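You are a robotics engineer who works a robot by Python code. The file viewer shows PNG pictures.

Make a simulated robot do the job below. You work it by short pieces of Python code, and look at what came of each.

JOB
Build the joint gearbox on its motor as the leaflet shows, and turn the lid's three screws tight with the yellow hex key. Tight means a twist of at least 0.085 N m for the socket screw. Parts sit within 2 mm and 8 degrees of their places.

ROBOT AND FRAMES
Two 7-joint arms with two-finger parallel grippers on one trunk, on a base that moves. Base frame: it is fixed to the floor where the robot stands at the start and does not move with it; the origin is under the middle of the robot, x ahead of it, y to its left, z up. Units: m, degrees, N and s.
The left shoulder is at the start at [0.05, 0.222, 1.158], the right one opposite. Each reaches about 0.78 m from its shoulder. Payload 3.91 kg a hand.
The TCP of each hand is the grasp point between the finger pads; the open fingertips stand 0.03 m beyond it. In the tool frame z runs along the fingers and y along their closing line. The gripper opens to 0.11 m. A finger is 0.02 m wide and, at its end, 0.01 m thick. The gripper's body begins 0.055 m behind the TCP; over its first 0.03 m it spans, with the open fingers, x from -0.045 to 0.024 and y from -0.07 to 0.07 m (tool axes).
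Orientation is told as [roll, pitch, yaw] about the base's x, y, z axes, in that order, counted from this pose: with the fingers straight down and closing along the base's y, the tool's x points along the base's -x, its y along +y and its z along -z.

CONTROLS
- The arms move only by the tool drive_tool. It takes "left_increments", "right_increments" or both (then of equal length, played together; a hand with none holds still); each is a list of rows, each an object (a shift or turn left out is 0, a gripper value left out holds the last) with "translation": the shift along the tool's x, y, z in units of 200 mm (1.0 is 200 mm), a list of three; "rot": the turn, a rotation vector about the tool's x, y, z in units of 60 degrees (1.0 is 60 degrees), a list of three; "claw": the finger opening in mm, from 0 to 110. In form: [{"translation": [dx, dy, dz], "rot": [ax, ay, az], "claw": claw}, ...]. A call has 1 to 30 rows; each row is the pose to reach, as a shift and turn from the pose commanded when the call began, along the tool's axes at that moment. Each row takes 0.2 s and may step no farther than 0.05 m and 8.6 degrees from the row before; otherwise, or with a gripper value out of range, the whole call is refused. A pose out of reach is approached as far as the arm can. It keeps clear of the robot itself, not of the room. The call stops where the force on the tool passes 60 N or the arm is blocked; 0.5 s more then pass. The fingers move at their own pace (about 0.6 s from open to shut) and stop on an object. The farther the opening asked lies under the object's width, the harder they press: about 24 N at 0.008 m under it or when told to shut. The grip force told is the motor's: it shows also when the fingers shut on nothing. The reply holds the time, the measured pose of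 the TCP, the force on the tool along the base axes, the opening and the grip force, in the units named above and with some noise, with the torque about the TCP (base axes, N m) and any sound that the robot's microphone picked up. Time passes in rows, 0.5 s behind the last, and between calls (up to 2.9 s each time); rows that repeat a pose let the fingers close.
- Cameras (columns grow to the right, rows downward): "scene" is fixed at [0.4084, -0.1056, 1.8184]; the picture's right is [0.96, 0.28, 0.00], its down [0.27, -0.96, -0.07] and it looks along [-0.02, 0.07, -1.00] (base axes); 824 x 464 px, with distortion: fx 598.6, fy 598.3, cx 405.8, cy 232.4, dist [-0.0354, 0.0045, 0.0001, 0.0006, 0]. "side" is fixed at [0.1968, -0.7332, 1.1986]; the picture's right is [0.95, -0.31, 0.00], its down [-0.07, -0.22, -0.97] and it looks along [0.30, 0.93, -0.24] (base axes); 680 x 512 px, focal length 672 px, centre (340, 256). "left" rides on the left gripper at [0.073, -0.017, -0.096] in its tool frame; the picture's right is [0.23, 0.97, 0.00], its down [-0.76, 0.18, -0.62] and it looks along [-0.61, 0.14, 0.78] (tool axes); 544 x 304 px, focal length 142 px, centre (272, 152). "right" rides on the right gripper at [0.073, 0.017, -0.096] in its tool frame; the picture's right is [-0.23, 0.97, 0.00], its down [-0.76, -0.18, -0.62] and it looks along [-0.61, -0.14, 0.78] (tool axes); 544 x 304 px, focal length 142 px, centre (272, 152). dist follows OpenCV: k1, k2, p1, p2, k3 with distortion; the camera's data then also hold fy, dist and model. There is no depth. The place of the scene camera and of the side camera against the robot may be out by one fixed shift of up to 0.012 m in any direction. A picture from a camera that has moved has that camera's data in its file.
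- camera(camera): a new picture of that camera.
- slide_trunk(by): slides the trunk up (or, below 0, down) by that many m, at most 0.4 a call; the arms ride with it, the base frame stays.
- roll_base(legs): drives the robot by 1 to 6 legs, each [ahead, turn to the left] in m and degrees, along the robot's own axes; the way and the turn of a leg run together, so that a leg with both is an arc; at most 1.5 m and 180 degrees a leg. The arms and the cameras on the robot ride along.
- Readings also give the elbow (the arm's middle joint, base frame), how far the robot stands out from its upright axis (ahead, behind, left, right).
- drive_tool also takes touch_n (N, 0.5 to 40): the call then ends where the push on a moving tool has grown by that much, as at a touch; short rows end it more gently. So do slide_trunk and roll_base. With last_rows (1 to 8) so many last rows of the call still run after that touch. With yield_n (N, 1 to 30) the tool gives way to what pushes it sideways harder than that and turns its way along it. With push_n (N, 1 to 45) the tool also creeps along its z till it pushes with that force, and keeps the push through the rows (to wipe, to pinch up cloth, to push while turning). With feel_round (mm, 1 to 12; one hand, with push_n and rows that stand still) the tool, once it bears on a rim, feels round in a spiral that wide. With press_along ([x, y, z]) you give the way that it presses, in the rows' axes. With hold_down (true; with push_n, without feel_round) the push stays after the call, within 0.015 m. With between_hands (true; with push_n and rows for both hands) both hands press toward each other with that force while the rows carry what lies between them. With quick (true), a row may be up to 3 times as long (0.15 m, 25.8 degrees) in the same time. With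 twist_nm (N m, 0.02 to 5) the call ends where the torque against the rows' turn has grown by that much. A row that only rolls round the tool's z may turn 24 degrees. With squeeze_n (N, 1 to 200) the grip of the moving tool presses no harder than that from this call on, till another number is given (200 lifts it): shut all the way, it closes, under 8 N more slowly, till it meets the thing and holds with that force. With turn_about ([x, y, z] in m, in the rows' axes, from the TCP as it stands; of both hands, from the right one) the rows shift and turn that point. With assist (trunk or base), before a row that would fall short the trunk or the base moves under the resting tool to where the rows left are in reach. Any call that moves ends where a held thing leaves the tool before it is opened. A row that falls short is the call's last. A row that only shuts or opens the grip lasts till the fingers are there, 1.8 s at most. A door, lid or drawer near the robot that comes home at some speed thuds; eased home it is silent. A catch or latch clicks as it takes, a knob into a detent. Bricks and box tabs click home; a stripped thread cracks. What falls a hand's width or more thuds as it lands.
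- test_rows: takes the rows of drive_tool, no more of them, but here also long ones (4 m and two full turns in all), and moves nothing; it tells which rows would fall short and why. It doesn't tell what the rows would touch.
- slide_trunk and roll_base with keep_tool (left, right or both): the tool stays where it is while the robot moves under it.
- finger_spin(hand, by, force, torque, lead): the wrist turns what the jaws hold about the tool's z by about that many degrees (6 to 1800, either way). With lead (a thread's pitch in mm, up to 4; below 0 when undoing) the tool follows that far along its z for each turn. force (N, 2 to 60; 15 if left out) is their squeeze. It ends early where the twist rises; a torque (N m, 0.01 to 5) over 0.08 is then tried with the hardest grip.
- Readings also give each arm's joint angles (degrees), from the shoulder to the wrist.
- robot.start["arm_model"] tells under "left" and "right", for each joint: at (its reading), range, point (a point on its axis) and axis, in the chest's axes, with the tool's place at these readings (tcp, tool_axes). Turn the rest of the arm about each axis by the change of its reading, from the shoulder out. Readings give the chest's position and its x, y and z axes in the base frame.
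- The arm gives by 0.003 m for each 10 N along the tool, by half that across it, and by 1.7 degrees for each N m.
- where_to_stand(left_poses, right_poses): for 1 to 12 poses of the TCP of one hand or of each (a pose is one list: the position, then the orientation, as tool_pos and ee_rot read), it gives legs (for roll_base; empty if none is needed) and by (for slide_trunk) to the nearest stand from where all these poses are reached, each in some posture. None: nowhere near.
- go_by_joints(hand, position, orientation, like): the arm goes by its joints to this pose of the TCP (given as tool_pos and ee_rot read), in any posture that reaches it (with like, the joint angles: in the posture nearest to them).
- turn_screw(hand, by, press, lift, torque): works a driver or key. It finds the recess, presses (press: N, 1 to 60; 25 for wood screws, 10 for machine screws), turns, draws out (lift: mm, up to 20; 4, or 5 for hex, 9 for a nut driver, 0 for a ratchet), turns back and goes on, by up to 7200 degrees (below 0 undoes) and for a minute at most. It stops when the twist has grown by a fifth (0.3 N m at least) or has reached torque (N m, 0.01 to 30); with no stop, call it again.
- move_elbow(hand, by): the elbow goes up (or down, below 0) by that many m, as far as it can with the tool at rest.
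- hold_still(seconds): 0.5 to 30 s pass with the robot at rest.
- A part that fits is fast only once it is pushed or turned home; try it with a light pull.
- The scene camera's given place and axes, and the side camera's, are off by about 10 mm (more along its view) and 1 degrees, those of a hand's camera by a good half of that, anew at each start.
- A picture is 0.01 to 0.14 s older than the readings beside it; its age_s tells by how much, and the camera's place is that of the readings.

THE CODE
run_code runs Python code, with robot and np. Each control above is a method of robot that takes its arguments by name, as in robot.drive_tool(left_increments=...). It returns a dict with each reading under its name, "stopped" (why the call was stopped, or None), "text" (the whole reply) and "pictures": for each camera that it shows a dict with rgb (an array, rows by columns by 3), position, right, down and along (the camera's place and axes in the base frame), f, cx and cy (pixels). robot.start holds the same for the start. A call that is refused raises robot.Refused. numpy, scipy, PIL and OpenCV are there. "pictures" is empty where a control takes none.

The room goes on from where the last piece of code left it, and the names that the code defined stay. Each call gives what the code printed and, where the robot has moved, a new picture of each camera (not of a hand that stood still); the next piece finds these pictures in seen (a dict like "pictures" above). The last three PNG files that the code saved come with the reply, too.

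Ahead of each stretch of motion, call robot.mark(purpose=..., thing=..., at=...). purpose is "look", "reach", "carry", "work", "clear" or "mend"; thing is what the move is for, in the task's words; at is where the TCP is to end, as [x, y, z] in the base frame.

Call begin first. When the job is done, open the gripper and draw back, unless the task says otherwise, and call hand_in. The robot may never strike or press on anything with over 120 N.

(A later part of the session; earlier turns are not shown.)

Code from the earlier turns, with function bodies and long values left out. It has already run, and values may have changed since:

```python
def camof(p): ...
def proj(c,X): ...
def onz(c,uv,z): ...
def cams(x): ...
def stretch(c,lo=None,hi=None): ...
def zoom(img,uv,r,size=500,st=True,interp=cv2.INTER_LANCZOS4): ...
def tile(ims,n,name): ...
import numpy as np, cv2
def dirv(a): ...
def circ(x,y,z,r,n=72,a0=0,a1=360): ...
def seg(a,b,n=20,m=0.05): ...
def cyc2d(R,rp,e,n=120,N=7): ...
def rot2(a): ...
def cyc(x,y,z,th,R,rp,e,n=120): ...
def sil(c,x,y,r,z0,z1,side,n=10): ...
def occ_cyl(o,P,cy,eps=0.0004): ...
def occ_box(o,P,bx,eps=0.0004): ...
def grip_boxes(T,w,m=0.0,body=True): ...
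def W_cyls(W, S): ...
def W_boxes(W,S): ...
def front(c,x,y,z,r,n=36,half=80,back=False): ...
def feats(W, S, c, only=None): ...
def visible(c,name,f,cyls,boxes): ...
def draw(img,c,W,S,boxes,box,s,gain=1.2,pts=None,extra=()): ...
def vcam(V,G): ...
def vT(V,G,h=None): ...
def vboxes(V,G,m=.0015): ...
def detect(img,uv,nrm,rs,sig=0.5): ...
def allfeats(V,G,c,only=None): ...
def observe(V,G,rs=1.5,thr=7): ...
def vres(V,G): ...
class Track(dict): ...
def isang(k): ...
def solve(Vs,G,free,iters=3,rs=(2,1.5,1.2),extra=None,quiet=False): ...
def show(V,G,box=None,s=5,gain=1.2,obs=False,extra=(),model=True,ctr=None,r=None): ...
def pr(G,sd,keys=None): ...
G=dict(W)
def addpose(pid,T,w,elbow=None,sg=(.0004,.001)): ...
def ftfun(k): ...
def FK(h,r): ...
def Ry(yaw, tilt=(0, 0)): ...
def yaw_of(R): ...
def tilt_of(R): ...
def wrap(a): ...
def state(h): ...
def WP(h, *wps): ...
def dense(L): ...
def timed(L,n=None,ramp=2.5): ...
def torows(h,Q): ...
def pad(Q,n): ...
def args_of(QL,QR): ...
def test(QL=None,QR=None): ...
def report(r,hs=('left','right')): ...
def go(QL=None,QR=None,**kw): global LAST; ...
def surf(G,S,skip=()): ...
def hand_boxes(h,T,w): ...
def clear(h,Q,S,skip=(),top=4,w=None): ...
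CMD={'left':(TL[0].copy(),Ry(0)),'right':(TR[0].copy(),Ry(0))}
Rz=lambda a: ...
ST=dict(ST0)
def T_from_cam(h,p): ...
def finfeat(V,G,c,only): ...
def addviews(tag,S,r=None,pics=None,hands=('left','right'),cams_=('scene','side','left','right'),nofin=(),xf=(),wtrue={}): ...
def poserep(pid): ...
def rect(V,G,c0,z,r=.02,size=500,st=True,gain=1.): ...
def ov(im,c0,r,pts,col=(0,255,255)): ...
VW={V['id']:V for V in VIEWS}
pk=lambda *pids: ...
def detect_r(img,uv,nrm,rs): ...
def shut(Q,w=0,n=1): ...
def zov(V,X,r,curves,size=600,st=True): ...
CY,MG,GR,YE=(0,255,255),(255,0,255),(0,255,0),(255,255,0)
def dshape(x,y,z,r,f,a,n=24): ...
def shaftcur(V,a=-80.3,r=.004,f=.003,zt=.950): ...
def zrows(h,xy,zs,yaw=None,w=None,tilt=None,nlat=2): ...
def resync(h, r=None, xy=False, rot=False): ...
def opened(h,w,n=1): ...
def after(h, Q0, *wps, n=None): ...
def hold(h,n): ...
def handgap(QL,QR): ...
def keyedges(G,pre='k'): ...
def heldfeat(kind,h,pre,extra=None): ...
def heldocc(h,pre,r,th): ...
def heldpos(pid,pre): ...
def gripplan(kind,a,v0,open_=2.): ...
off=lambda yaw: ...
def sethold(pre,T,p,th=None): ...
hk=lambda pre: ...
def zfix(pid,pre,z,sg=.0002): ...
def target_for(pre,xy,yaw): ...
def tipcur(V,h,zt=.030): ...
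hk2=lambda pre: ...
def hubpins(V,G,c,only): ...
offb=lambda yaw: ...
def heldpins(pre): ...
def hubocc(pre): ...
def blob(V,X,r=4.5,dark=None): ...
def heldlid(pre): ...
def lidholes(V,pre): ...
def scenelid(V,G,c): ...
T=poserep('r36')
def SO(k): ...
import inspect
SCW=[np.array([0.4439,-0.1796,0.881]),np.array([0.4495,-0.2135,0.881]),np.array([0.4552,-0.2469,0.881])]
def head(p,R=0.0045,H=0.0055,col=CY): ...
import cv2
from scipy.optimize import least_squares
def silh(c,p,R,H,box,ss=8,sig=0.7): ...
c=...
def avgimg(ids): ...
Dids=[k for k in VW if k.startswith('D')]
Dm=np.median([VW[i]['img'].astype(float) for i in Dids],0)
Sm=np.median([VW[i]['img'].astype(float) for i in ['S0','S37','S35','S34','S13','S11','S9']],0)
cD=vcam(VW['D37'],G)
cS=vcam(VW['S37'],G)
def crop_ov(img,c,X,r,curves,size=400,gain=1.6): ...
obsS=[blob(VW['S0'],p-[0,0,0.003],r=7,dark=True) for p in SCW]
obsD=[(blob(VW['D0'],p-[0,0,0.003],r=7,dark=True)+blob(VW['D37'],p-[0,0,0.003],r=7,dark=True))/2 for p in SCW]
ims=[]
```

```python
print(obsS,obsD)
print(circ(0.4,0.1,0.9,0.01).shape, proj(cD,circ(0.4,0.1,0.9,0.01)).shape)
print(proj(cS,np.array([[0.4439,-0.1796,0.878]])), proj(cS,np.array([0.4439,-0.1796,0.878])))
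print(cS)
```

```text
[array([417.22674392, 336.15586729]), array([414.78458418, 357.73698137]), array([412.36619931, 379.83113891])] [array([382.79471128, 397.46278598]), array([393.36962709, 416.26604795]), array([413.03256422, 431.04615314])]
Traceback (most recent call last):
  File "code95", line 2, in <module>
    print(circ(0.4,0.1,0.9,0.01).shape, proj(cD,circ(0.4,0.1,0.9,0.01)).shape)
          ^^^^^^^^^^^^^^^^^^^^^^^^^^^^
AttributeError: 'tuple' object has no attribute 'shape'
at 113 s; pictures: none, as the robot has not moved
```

```python
print(SCW)
x=circ(0.4,0.1,0.9,0.01); print([type(a) for a in x],[np.shape(a) for a in x])
for vid in ['D0','D37','S0']:
    print(vid,[np.round(blob(VW[vid],p-[0,0,0.003],r=7,dark=True),2) for p in SCW])
print(obsD)
print(vcam(VW['D37'],G)); print(cD)
```

```text
[array([ 0.4439, -0.1796,  0.881 ]), array([ 0.4495, -0.2135,  0.881 ]), array([ 0.4552, -0.2469,  0.881 ])]
[<class 'numpy.ndarray'>, <class 'numpy.ndarray'>] [(72, 3), (72, 3)]
D0 [array([385.66, 400.51]), array([393.34, 416.24]), array([413.06, 431.06])]
D37 [array([379.93, 394.42]), array([393.4 , 416.29]), array([413.01, 431.03])]
S0 [array([417.23, 336.16]), array([414.78, 357.74]), array([412.37, 379.83])]
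[array([382.79471128, 397.46278598]), array([393.36962709, 416.26604795]), array([413.03256422, 431.04615314])]
{'R': array([[ 0.94343373, -0.08094867,  0.32152776],
       [-0.33155317, -0.22360253,  0.91655573],
       [-0.00229955, -0.97131314, -0.23779296]]), 't': array([ 0.20500654, -0.74230568,  1.17653633]), 'fx': np.float64(669.1305400970188), 'fy': np.float64(669.1305400970188), 'cx': 340.0, 'cy': 256.0, 'dist': None, 't0': array([ 0.20500654, -0.74230568,  1.17653633])}
{'R': array([[ 0.9476499 , -0.07656927,  0.30999486],
       [-0.3193091 , -0.22369206,  0.92087109],
       [-0.00116704, -0.97164757, -0.23643103]]), 't': array([ 0.20090327, -0.73775284,  1.18756816]), 'fx': np.float64(670.7133978885659), 'fy': np.float64(670.7133978885659), 'cx': 340.0, 'cy': 256.0, 'dist': None, 't0': array([ 0.20090327, -0.73775284,  1.18756816])}
at 113 s; pictures: none, as the robot has not moved
```

```python
import types
def names(fn):
    out=set(); st=[fn.__code__]
    while st:
        co=st.pop(); out|=set(co.co_names)
        st+=[k for k in co.co_consts if isinstance(k,types.CodeType)]
    return out
gl=dict(globals())
fns={k:v for k,v in gl.items() if isinstance(v,types.FunctionType) and v.__globals__ is globals()}
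used={}
for k,v in fns.items():
    for n_ in names(v):
        if n_ in gl and not isinstance(gl[n_],(types.FunctionType,types.ModuleType)): used.setdefault(n_,[]).append(k)
print(sorted(fns.keys()))
for k,v in used.items(): print(k,type(gl[k]).__name__,v)
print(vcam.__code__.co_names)
```

```text
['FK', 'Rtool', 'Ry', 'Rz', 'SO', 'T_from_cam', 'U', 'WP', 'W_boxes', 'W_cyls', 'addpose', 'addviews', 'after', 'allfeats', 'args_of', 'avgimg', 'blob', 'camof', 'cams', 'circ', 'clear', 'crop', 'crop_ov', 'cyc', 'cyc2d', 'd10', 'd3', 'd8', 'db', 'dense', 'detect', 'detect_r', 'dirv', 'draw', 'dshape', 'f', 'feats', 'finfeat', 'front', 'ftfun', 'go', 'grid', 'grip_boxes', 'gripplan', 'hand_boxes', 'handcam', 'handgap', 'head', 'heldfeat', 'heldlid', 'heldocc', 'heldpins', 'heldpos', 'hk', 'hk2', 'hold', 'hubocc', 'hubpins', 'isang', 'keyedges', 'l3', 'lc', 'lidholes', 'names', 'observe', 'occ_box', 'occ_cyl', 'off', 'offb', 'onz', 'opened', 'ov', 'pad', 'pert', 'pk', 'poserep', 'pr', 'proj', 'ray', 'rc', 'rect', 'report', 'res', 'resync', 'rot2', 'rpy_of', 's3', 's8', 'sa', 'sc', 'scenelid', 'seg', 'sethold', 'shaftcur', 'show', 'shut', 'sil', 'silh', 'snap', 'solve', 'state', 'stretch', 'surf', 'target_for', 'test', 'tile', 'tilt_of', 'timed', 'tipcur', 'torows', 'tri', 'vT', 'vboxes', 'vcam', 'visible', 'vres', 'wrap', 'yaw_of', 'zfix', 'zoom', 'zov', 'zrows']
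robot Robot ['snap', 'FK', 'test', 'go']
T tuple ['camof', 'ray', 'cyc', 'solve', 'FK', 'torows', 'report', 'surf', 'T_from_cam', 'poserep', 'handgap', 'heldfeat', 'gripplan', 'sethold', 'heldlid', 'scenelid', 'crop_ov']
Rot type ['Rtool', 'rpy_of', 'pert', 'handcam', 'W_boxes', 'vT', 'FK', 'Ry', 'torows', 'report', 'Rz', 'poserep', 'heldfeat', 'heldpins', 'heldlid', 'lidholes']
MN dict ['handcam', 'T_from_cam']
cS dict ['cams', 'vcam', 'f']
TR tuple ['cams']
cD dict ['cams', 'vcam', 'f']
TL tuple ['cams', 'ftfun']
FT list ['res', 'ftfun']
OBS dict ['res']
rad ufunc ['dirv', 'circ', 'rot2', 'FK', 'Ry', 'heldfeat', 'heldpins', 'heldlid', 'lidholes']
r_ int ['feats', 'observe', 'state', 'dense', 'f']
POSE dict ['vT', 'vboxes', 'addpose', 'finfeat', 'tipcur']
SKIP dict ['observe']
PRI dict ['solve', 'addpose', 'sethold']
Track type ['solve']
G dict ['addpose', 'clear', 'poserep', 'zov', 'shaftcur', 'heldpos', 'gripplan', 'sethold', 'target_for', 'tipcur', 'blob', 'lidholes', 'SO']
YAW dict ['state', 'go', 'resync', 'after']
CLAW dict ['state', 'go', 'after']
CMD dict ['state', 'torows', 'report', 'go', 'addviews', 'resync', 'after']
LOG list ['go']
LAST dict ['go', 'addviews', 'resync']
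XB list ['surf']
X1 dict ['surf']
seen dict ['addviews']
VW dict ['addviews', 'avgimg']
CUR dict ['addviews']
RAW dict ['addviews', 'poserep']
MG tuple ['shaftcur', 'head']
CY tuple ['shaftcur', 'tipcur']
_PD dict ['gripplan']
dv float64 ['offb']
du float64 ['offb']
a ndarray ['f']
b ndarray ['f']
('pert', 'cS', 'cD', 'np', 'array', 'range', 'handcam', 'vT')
at 113 s; pictures: none, as the robot has not moved
```

```python
camD_ok,camS_ok=cD,cS
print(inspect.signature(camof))
cD=camof(robot.start['pictures']['side']); cS=camof(robot.start['pictures']['scene'])
for ok_,vid in [(camD_ok,'D37'),(camS_ok,'S37')]:
    c_=vcam(VW[vid],G)
    print(vid,[ (k,np.abs(np.array(c_[k])-np.array(ok_[k])).max()) for k in ['R','t','fx','fy','cx','cy']], c_['dist'], ok_['dist'])
print(T, type(T))
```

```text
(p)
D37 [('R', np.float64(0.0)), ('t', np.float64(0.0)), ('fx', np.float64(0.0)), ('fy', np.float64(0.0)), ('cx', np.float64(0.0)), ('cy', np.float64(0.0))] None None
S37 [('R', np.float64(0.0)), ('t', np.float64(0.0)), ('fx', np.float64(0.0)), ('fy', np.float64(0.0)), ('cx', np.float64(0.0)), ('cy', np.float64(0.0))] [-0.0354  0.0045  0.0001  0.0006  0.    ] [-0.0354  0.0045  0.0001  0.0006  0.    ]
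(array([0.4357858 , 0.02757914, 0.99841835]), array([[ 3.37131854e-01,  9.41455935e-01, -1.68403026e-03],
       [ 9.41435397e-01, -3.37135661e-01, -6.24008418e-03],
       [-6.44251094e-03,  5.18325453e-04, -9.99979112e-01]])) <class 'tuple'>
at 113 s; pictures: none, as the robot has not moved
```

```python
def crop_ov(img,cam_,X,r,curves,size=400,gain=1.6):
    uv=proj(cam_,np.array(X)[None])[0]
    s=size/(2*r)
    M=np.array([[s,0,-(uv[0]-r)*s-0.5+0.0],[0,s,-(uv[1]-r)*s-0.5]])
    im=np.ascontiguousarray(cv2.warpAffine(np.clip(img*gain,0,255).astype(np.uint8),M,(size,size),flags=cv2.INTER_CUBIC))
    for pts,col in curves:
        if isinstance(pts,tuple): pts=pts[0]
        q=proj(cam_,pts); q=(q@M[:,:2].T+M[:,2])
        for w_ in q: cv2.circle(im,(int(round(w_[0]*16)),int(round(w_[1]*16))),16,tuple(int(v) for v in col),-1,cv2.LINE_AA,4)
    return im
obsD=[(blob(VW['D0'],p-[0,0,0.003],r=7,dark=True)+blob(VW['D37'],p-[0,0,0.003],r=7,dark=True))/2 for p in SCW]
SC2=[]
for a,b in zip(obsS,obsD):
    ff=lambda X: np.r_[proj(camS_ok,X[None])[0]-a,proj(camD_ok,X[None])[0]-b]
    s_=least_squares(ff,np.array([0.45,-0.2,0.88]),x_scale=0.001); print(np.round(s_.x*1000,2),np.round(s_.fun,2)); SC2.append(s_.x)
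ims=[]
for img,c_ in [(Dm,camD_ok),(Sm,camS_ok)]:
    for p in SC2:
        q=p+[0,0,0.003]
        ims.append(crop_ov(img,c_,q-[0,0,0.003],12,head(q,0.0044,0.006),gain=2.2))
tile(ims,3,'a.png')
```

```text
[ 443.79 -180.86  877.58] [-0.11 -0.09  0.09 -0.  ]
[ 449.74 -213.93  877.38] [ 0.02  0.02 -0.02  0.  ]
[ 455.58 -247.43  877.5 ] [-0.02 -0.02  0.02 -0.  ]
at 113 s; pictures: a.png
```

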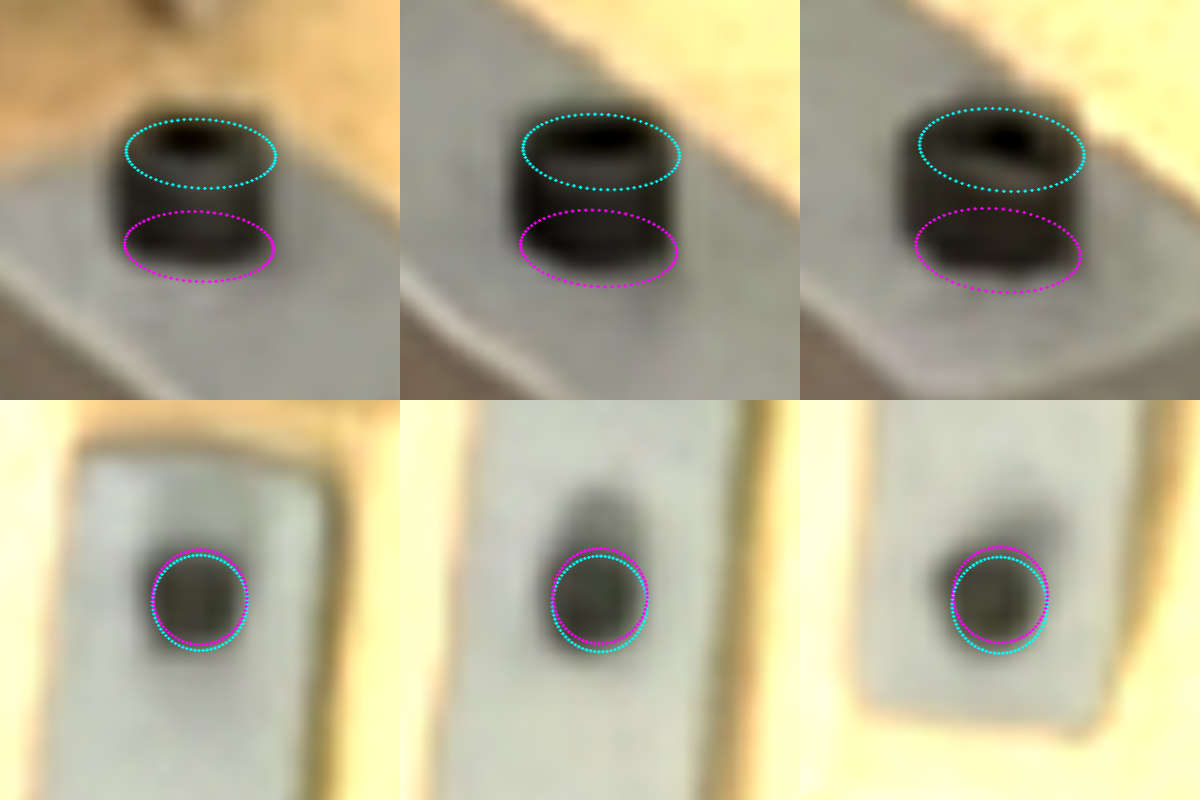

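```python
def crop_ov(img,cam_,X,r,curves,size=400,gain=1.6):
    uv=proj(cam_,np.array(X)[None])[0]
    s=size/(2*r)
    M=np.array([[s,0,-(uv[0]-0.5-r)*s-0.5],[0,s,-(uv[1]-0.5-r)*s-0.5]])
    im=np.ascontiguousarray(cv2.warpAffine(np.clip(img*gain,0,255).astype(np.uint8),M,(size,size),flags=cv2.INTER_CUBIC))
    for pts,col in curves:
        if isinstance(pts,tuple): pts=pts[0]
        q=proj(cam_,pts)-0.5; q=(q@M[:,:2].T+M[:,2])
        for w_ in q: cv2.circle(im,(int(round(w_[0]*16)),int(round(w_[1]*16))),16,tuple(int(v) for v in col),-1,cv2.LINE_AA,4)
    return im
SCR=[np.array([p[0],p[1],0.8805]) for p in SC2]
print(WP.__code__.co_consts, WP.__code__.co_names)
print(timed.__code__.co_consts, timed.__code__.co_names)
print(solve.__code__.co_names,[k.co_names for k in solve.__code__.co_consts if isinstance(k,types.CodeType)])
print(state('right'))
tx,ty=SCR[0][:2]+[-0.0005,-0.002]
Q=timed(WP('right',dict(z=1.018,r=0.012),dict(p=(0.440,-0.085),z=1.014,yaw=-90,w=35,r=0.05),dict(p=(tx,ty),z=0.955,yaw=-80,tilt=(0,0),w=24,r=0.03),dict(z=0.921,v=0.06)))
print(np.round(Q,4))
print(test(None,Q))
print(clear('right',Q,ST,()))
```

```text
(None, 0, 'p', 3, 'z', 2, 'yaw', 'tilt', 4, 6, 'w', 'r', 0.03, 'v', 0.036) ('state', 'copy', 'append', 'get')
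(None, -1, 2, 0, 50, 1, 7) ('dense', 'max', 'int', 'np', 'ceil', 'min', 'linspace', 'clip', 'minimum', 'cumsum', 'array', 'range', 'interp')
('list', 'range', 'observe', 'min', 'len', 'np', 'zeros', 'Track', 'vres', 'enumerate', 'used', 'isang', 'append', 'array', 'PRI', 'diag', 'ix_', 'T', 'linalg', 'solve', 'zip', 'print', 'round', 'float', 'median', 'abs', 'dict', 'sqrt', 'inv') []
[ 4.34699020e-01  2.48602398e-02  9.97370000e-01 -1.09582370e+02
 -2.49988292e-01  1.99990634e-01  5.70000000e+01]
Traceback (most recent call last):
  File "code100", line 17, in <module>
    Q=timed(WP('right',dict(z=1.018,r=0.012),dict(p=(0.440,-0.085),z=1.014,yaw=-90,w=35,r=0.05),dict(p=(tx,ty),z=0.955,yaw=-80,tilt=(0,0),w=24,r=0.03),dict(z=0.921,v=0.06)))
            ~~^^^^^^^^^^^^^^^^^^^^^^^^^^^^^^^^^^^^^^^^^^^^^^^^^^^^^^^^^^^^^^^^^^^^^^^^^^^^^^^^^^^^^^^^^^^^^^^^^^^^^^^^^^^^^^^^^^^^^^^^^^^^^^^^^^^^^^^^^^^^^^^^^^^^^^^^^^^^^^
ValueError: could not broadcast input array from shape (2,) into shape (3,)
at 113 s; pictures: none, as the robot has not moved
```

```python
Q=timed(WP('right',dict(z=1.018,r=0.012),dict(p=(0.440,-0.085,1.014),yaw=-90,w=35,r=0.05),dict(p=(tx,ty,0.955),yaw=-80,tilt=(0,0),w=24,r=0.03),dict(z=0.921)))
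np.set_printoptions(suppress=True,linewidth=160)
print(np.round(Q,4))
print(test(None,Q))
print(clear('right',Q,ST,()))
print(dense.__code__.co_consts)
```

```text
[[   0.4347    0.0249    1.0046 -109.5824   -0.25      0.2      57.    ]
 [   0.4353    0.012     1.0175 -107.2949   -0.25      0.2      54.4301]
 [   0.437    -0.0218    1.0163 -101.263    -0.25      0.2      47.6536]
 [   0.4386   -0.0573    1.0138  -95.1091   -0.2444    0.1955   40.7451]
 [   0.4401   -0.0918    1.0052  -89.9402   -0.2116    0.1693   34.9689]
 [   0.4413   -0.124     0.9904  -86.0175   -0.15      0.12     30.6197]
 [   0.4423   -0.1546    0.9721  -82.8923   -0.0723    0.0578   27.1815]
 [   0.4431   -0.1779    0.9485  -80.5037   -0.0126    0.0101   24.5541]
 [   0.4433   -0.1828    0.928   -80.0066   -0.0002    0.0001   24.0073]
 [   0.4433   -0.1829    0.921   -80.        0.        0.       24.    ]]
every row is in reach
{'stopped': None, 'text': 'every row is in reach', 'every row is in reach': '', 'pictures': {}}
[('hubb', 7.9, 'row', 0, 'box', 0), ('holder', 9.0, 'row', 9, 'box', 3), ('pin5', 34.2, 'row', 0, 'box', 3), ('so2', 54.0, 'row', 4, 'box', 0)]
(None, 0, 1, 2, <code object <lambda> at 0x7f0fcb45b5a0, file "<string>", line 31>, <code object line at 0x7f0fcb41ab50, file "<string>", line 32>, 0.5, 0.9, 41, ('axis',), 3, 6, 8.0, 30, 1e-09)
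at 113 s; pictures: scene, side
```

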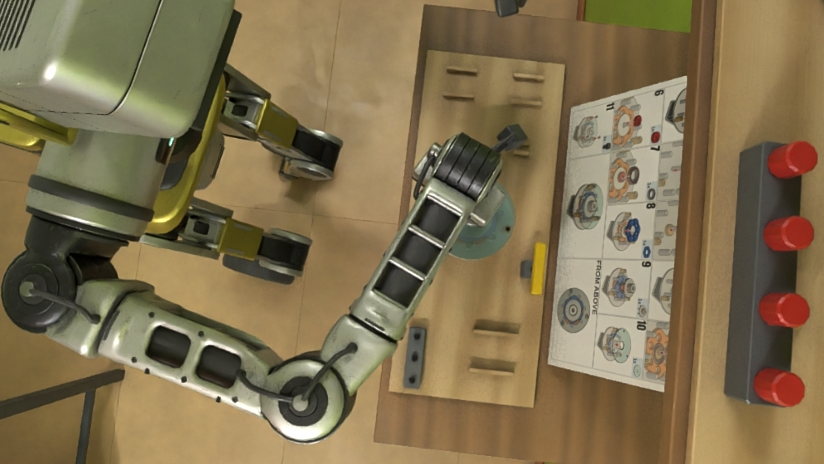

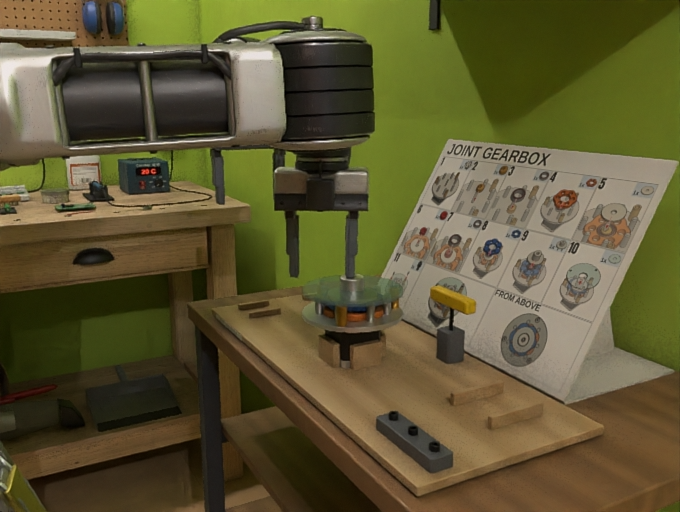

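```python
robot.mark(purpose='reach',thing='first socket screw',at=[0.4438,-0.1809,0.907])
Q=timed(WP('right',dict(z=1.018,r=0.012),dict(p=(0.440,-0.085,1.014),yaw=-90,w=35,r=0.05),dict(p=(tx,ty,0.955),yaw=-80,tilt=(0,0),w=24,r=0.03),dict(z=0.921)),12)
r=go(None,Q)
```

```text
t 116.3 stopped: None
right pos [ 0.4426 -0.183   0.9206] rpy [-0.1, 0.0, -79.8] F [-0.9, 0.3, 0.1] M [-0.01, 0.01, -0.01] w 0.0242 g 0.0 | meas-cmd [-0.7 -0.1 -0.4] [-0.02  0.1   0.2 ] fk-cmd [-0.7 -1.3 -1.2] q [83.6, 44.3, -94.1, 101.9, -96.2, 82.6, -42.1]
  > right joints allow a turn about the tool's z of: [210.0, -130.0]
at 116 s; pictures: scene, right, side
```

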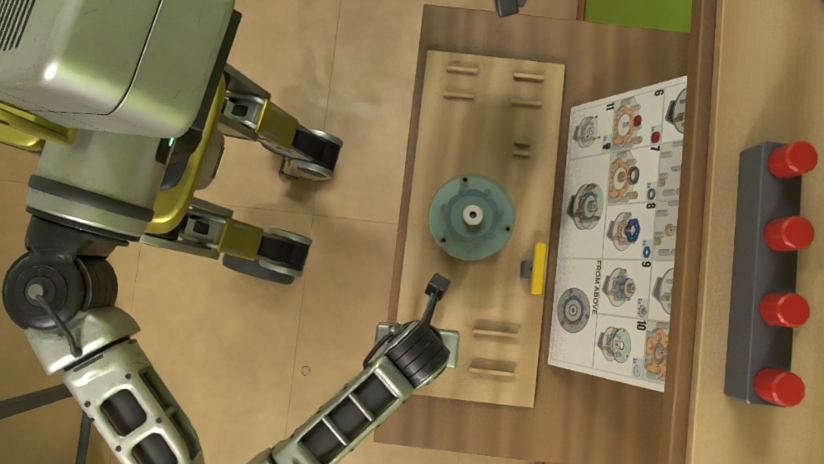

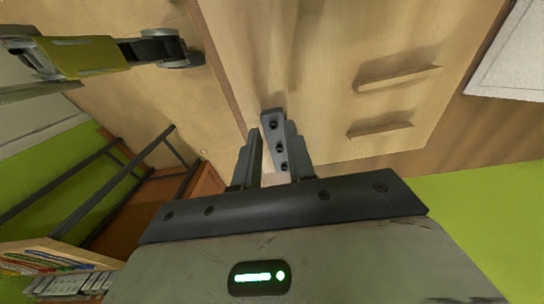

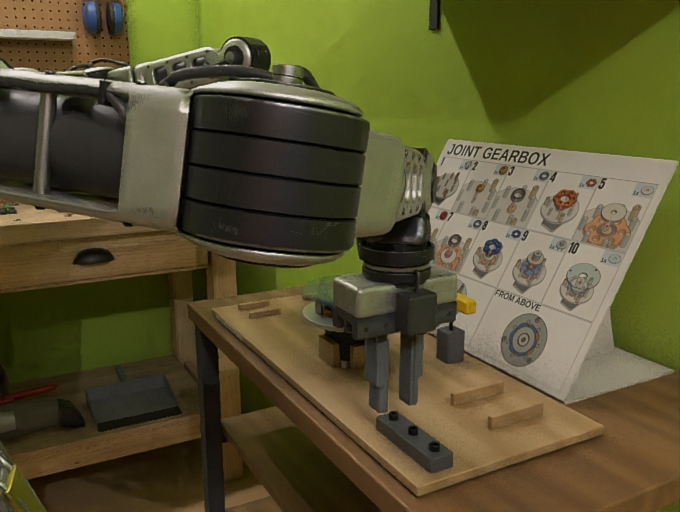

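```python
addviews('38',ST,hands=('right',),cams_=('scene','side','right'))
print([k for k in VW if k.endswith('38')])
solve([VW['R38'],VW['D38']],G,pk('r38'),4,rs=(3,2,1.5))
T38=poserep('r38')
V=VW['R38']
cur=sum([head(p,0.0045,0.006) for p in SCR],[])
ims=[crop_ov(V['img'].astype(float),vcam(V,G),SCR[0]+[0,-0.015,0],35,cur,size=700,gain=1.8),crop_ov(VW['D38']['img'].astype(float),vcam(VW['D38'],G),SCR[0]+[0,0,0.005],40,cur,size=700,gain=1.8)]
ims.append(zov(V,SCR[0]+[0,-0.015,0],35,tipcur(V,'right'),size=700))
ims.append(zov(VW['D38'],SCR[0]+[0,0,0.005],40,tipcur(VW['D38'],'right'),size=700))
tile(ims,2,'a.png')
V=VW['S38']
tile([zov(V,np.array([G['gx'],G['gy'],0.951]),55,[],size=900),zov(V,np.array([G['gx'],G['gy'],0.951]),55,[(circ(*SO(k),0.949,0.0032),CY) for k in range(3)],size=900)],2,'b.png')
```

```text
['S38', 'D38', 'R38']
it 0 [('R38', 133, 0.38), ('D38', 221, 0.17)]
it 1 [('R38', 132, 0.39), ('D38', 221, 0.17)]
it 2 [('R38', 132, 0.38), ('D38', 221, 0.17)]
it 3 [('R38', 132, 0.39), ('D38', 221, 0.17)]
r38 vis [ 442.8 -181.7  920.6] yaw -79.71 tilt [0.06 0.05] |read [-0.2 -1.3  0. ] [-0.08  0.05 -0.09] |cam [ 1.7 -3.1  0.1] [-0.09 -0.11 -0.08] |fk [-0.2 -2.4 -0.8] [-0.02  0.04 -0.03] |cmd [ 0.5 -1.1  0.4] [-0.06 -0.05 -0.29]
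Traceback (most recent call last):
  File "code103", line 12, in <module>
    tile([zov(V,np.array([G['gx'],G['gy'],0.951]),55,[],size=900),zov(V,np.array([G['gx'],G['gy'],0.951]),55,[(circ(*SO(k),0.949,0.0032),CY) for k in range(3)],size=900)],2,'b.png')
                                                                  ~~~^^^^^^^^^^^^^^^^^^^^^^^^^^^^^^^^^^^^^^^^^^^^^^^^^^^^^^^^^^^^^^^^^^^^^^^^^^^^^^^^^^^^^^^^^^^^^^^^^^^^
  File "code21", line 5, in zov
    for q in (proj(c,Pn)-u+r)*s-.5: cv2.circle(im,(int(q[0]*16),int(q[1]*16)),18,col,-1,cv2.LINE_AA,4)
                                                   ~~~^^^^^^^^^
TypeError: only length-1 arrays can be converted to Python scalars
at 116 s; pictures: a.png
```

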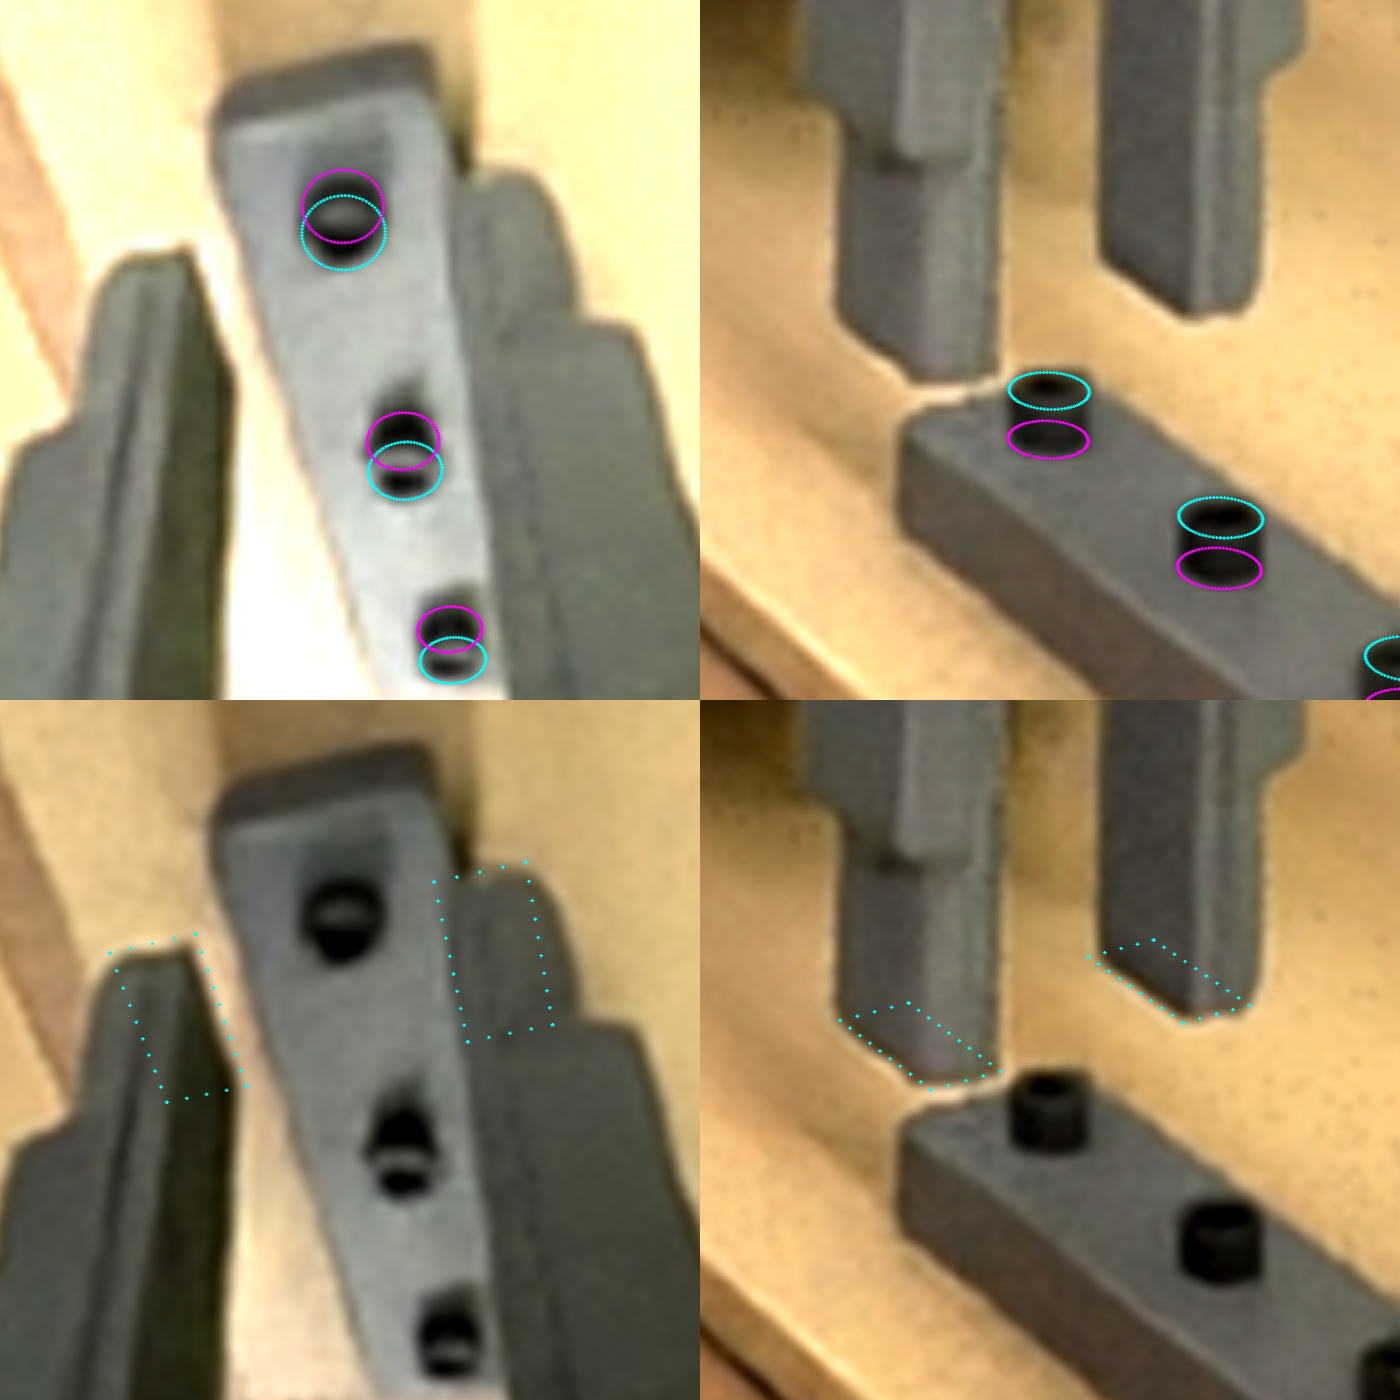

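```python
V=VW['S38']
gc=np.array([G['gx'],G['gy'],0.951])
tile([crop_ov(V['img'].astype(float),vcam(V,G),gc,52,[],size=800,gain=1.5),crop_ov(V['img'].astype(float),vcam(V,G),gc,52,[(circ(*SO(k),0.949,0.0032,n=14),CY) for k in range(3)]+[(circ(G['gx'],G['gy'],0.951,0.0629),MG)],size=800,gain=1.5)],2,'b.png')
for k in range(3):
    X=np.r_[SO(k),0.948]
    uv=blob(V,X,r=4,dark=True)
    print(k,np.round(SO(k)*1000,2),np.round(onz(vcam(V,G),uv,0.948)*1000,2))
```

```text
0 [525.25  10.78] [525.36  10.63 948.  ]
1 [445.61  62.74] [445.81  63.01 948.  ]
2 [440.43 -32.21] [440.01 -31.43 948.  ]
at 116 s; pictures: b.png
```

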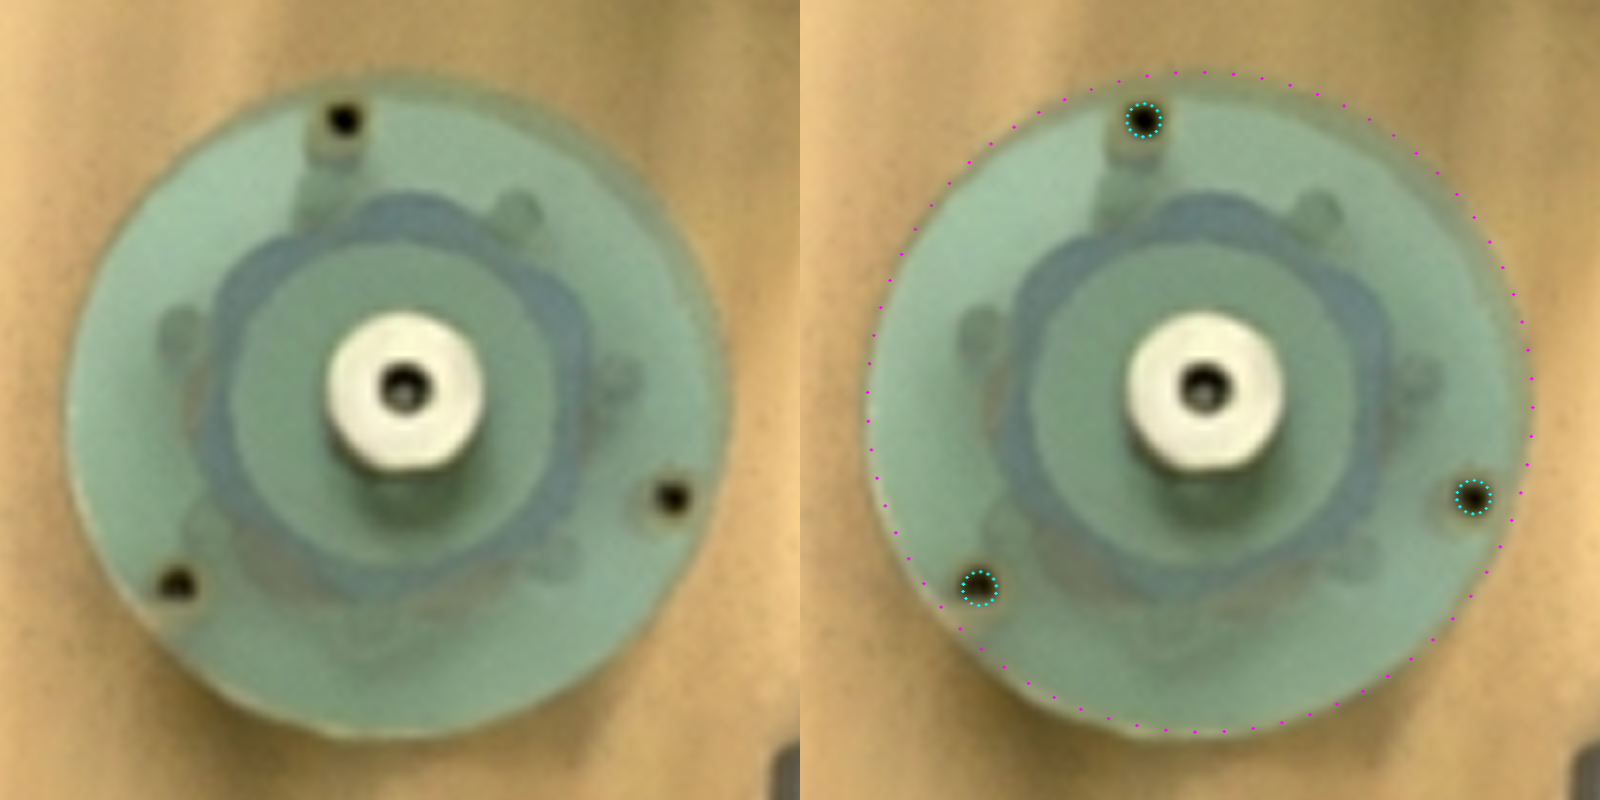

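```python
off_=CMD['right'][0]-T38[0]; print(off_*1000)
tg=np.r_[SCR[0][:2]+[-0.0001,0.0001],0.9069]+off_
Q=zrows('right',tg[:2],[0.917,0.9125,0.9095,tg[2]+0.0007,tg[2]],w=18)
print(np.round(Q,4))
r=go(None,Q,touch_n=5)
if r['stopped'] is None:
    r=go(None,shut(hold('right',1),0)[-1:],squeeze_n=22)
```

```text
[ 0.48177054 -1.12157328  0.41456127]
[[  0.4437  -0.1824   0.917  -80.       0.      -0.      18.    ]
 [  0.4442  -0.1819   0.9125 -80.       0.      -0.      18.    ]
 [  0.4442  -0.1819   0.9095 -80.       0.      -0.      18.    ]
 [  0.4442  -0.1819   0.908  -80.       0.      -0.      18.    ]
 [  0.4442  -0.1819   0.9073 -80.       0.      -0.      18.    ]]
t 117.6 stopped: None
right pos [ 0.4436 -0.1807  0.9081] rpy [-0.1, -0.1, -79.8] F [0.3, -0.4, 0.4] M [-0.02, -0.01, 0.03] w 0.0179 g 0.1 | meas-cmd [-0.6  1.2  0.8] [-0.12  0.08  0.2 ] fk-cmd [-0.1  0.   0.5] q [82.3, 43.5, -94.6, 100.9, -97.4, 81.4, -42.0]
  > right joints allow a turn about the tool's z of: [210.0, -130.0]
t 118.2 stopped: None
right pos [ 0.4436 -0.1807  0.9081] rpy [-0.1, -0.1, -79.8] F [-0.7, 0.5, 0.5] M [0.01, -0.05, -0.03] w 0.0088 g 24.5 | meas-cmd [-0.6  1.2  0.8] [-0.12  0.08  0.2 ] fk-cmd [-0.3  0.7  0.5] q [82.3, 43.5, -94.6, 101.0, -97.4, 81.3, -42.0]
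  > right joints allow a turn about the tool's z of: [210.0, -130.0]
at 118 s; pictures: scene, right, side
```

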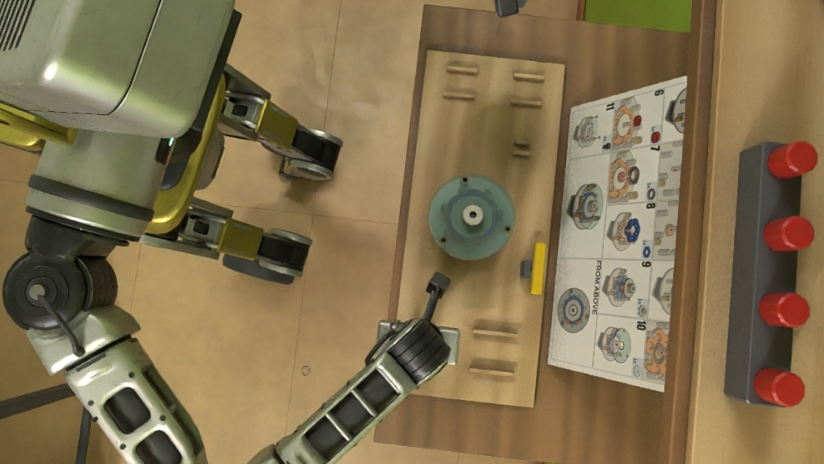

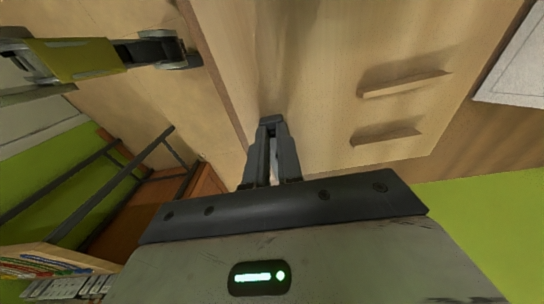

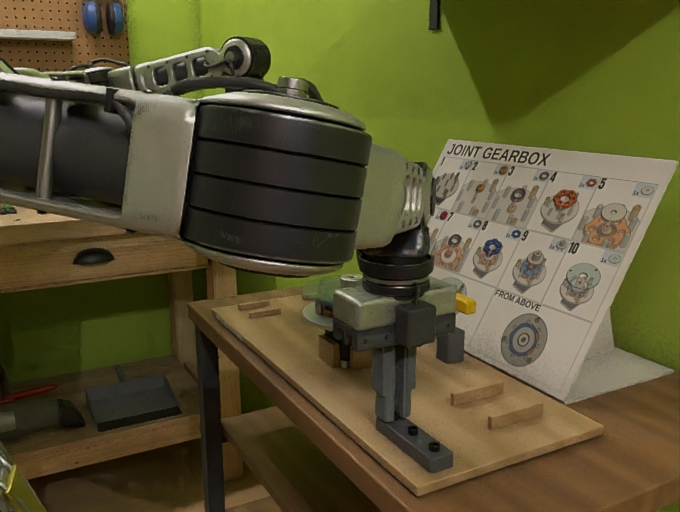

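```python
addviews('39',ST,hands=('right',),cams_=('side','right'))
solve([VW['R39'],VW['D39']],G,pk('r39'),4,rs=(3,2,1.5),quiet=True)
T39=poserep('r39')
print('screw top in tool frame',np.round(T39[1].T@(SCR[0]-T39[0])*1000,2))
V=VW['R39']
cur=sum([head(p,0.0045,0.006) for p in SCR[:1]],[])
ims=[crop_ov(V['img'].astype(float),vcam(V,G),SCR[0],22,cur,size=700,gain=2.2),crop_ov(VW['D39']['img'].astype(float),vcam(VW['D39'],G),SCR[0]+[0,0,0.0],30,cur,size=700,gain=2.2)]
ims.append(zov(V,SCR[0],22,tipcur(V,'right'),size=700))
ims.append(zov(VW['D39'],SCR[0],30,tipcur(VW['D39'],'right'),size=700))
tile(ims,2,'a.png')
```

```text
r39 vis [ 443.9 -180.6  908.2] yaw -79.74 tilt [-0.08  0.07] |read [-0.3 -0.1 -0.1] [-0.03  0.02 -0.06] |cam [1.4 0.3 0.2] [ 0.1  -0.05 -0.01] |fk [-0.  -0.6 -0.3] [ 0.18 -0.07  0.02] |cmd [ 0.3 -1.2 -0.8] [ 0.08 -0.07 -0.26]
screw top in tool frame [-0.16 -0.1  27.65]
at 118 s; pictures: a.png
```

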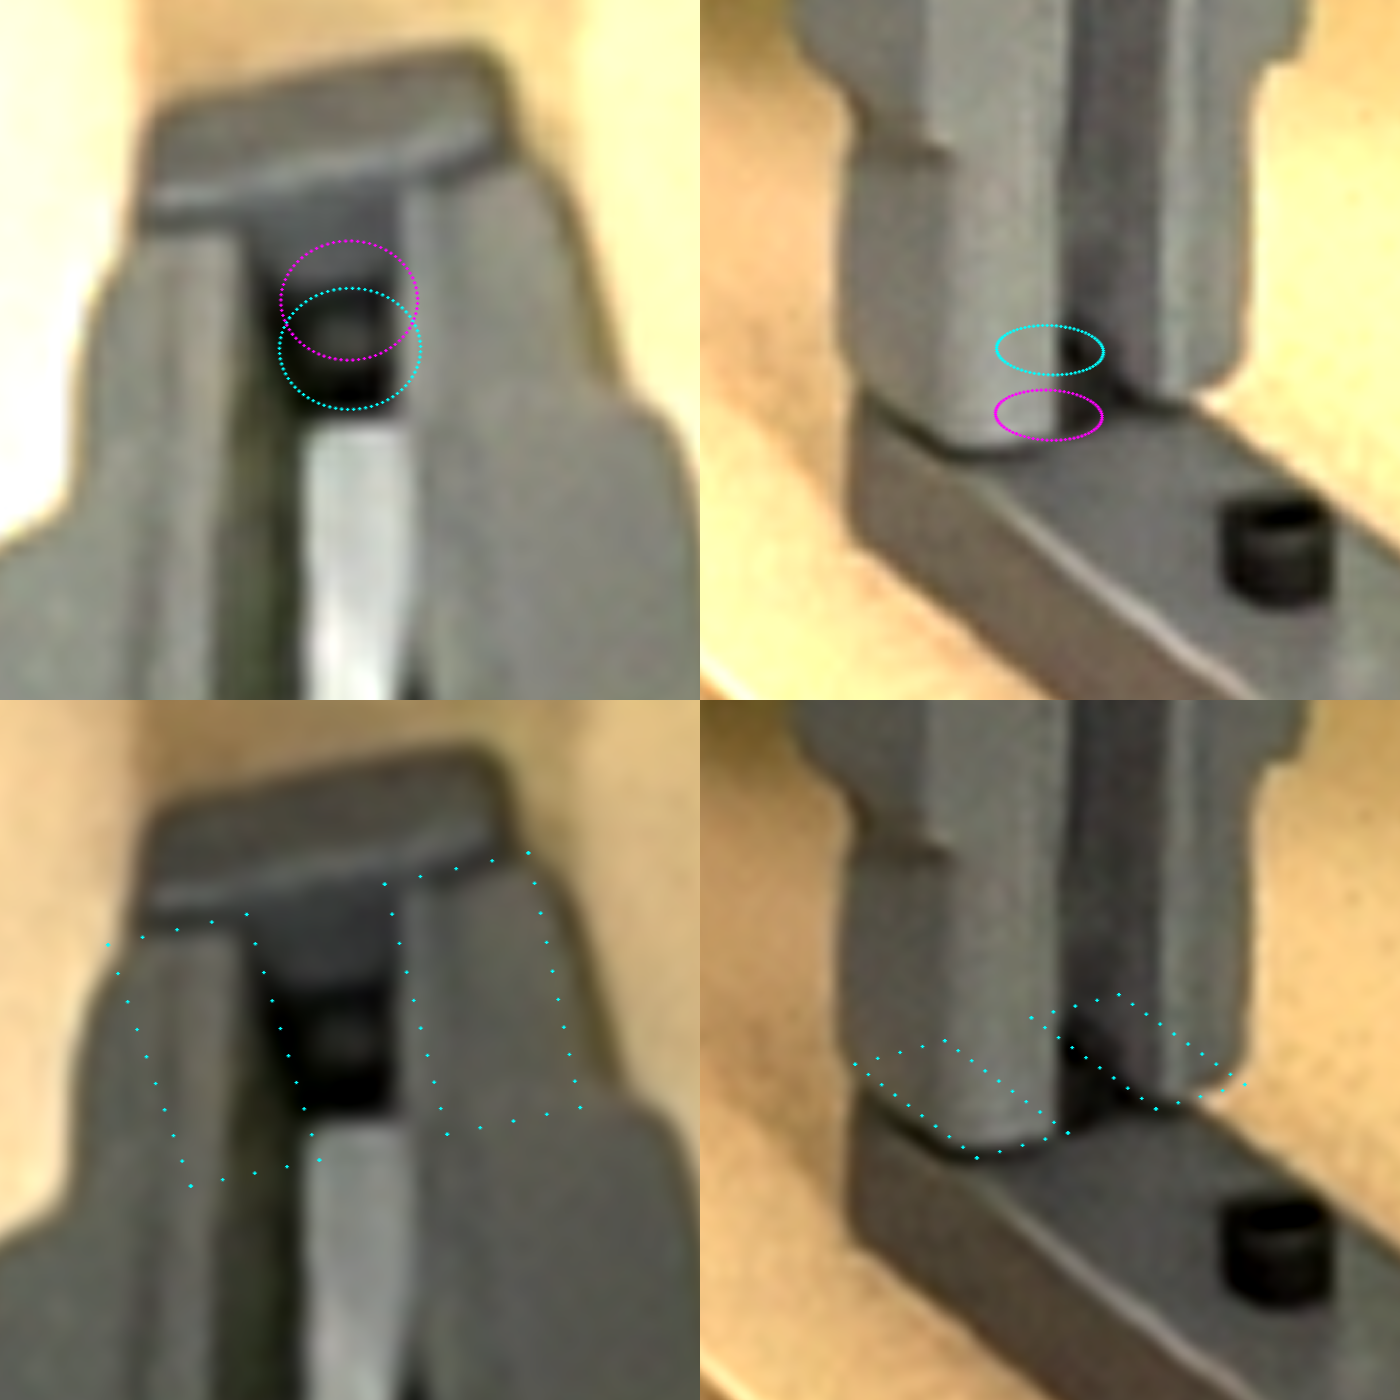

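```python
def stack(cam_,n=3,first=True):
    ims_=[seen[cam_]['rgb'].astype(float)] if first else []
    for i in range(n):
        ims_.append(robot.camera(camera=cam_)['pictures'][cam_]['rgb'].astype(float))
    return np.mean(ims_,0)
Ravg=stack('right',3); Davg=stack('side',3)
def gam(img,g=0.55): return 255*(np.clip(img,0,255)/255)**g
cR39=vcam(VW['R39'],G); cD39=vcam(VW['D39'],G)
ims=[crop_ov(gam(Ravg),cR39,SCR[0],14,[],size=700,gain=1.7),crop_ov(gam(Davg),cD39,SCR[0],16,[],size=700,gain=1.7),
     crop_ov(gam(Ravg),cR39,SCR[0],14,cur,size=700,gain=1.7),crop_ov(gam(Davg),cD39,SCR[0],16,cur,size=700,gain=1.7)]
tile(ims,2,'a.png')
```

```text
at 118 s; pictures: a.png
```

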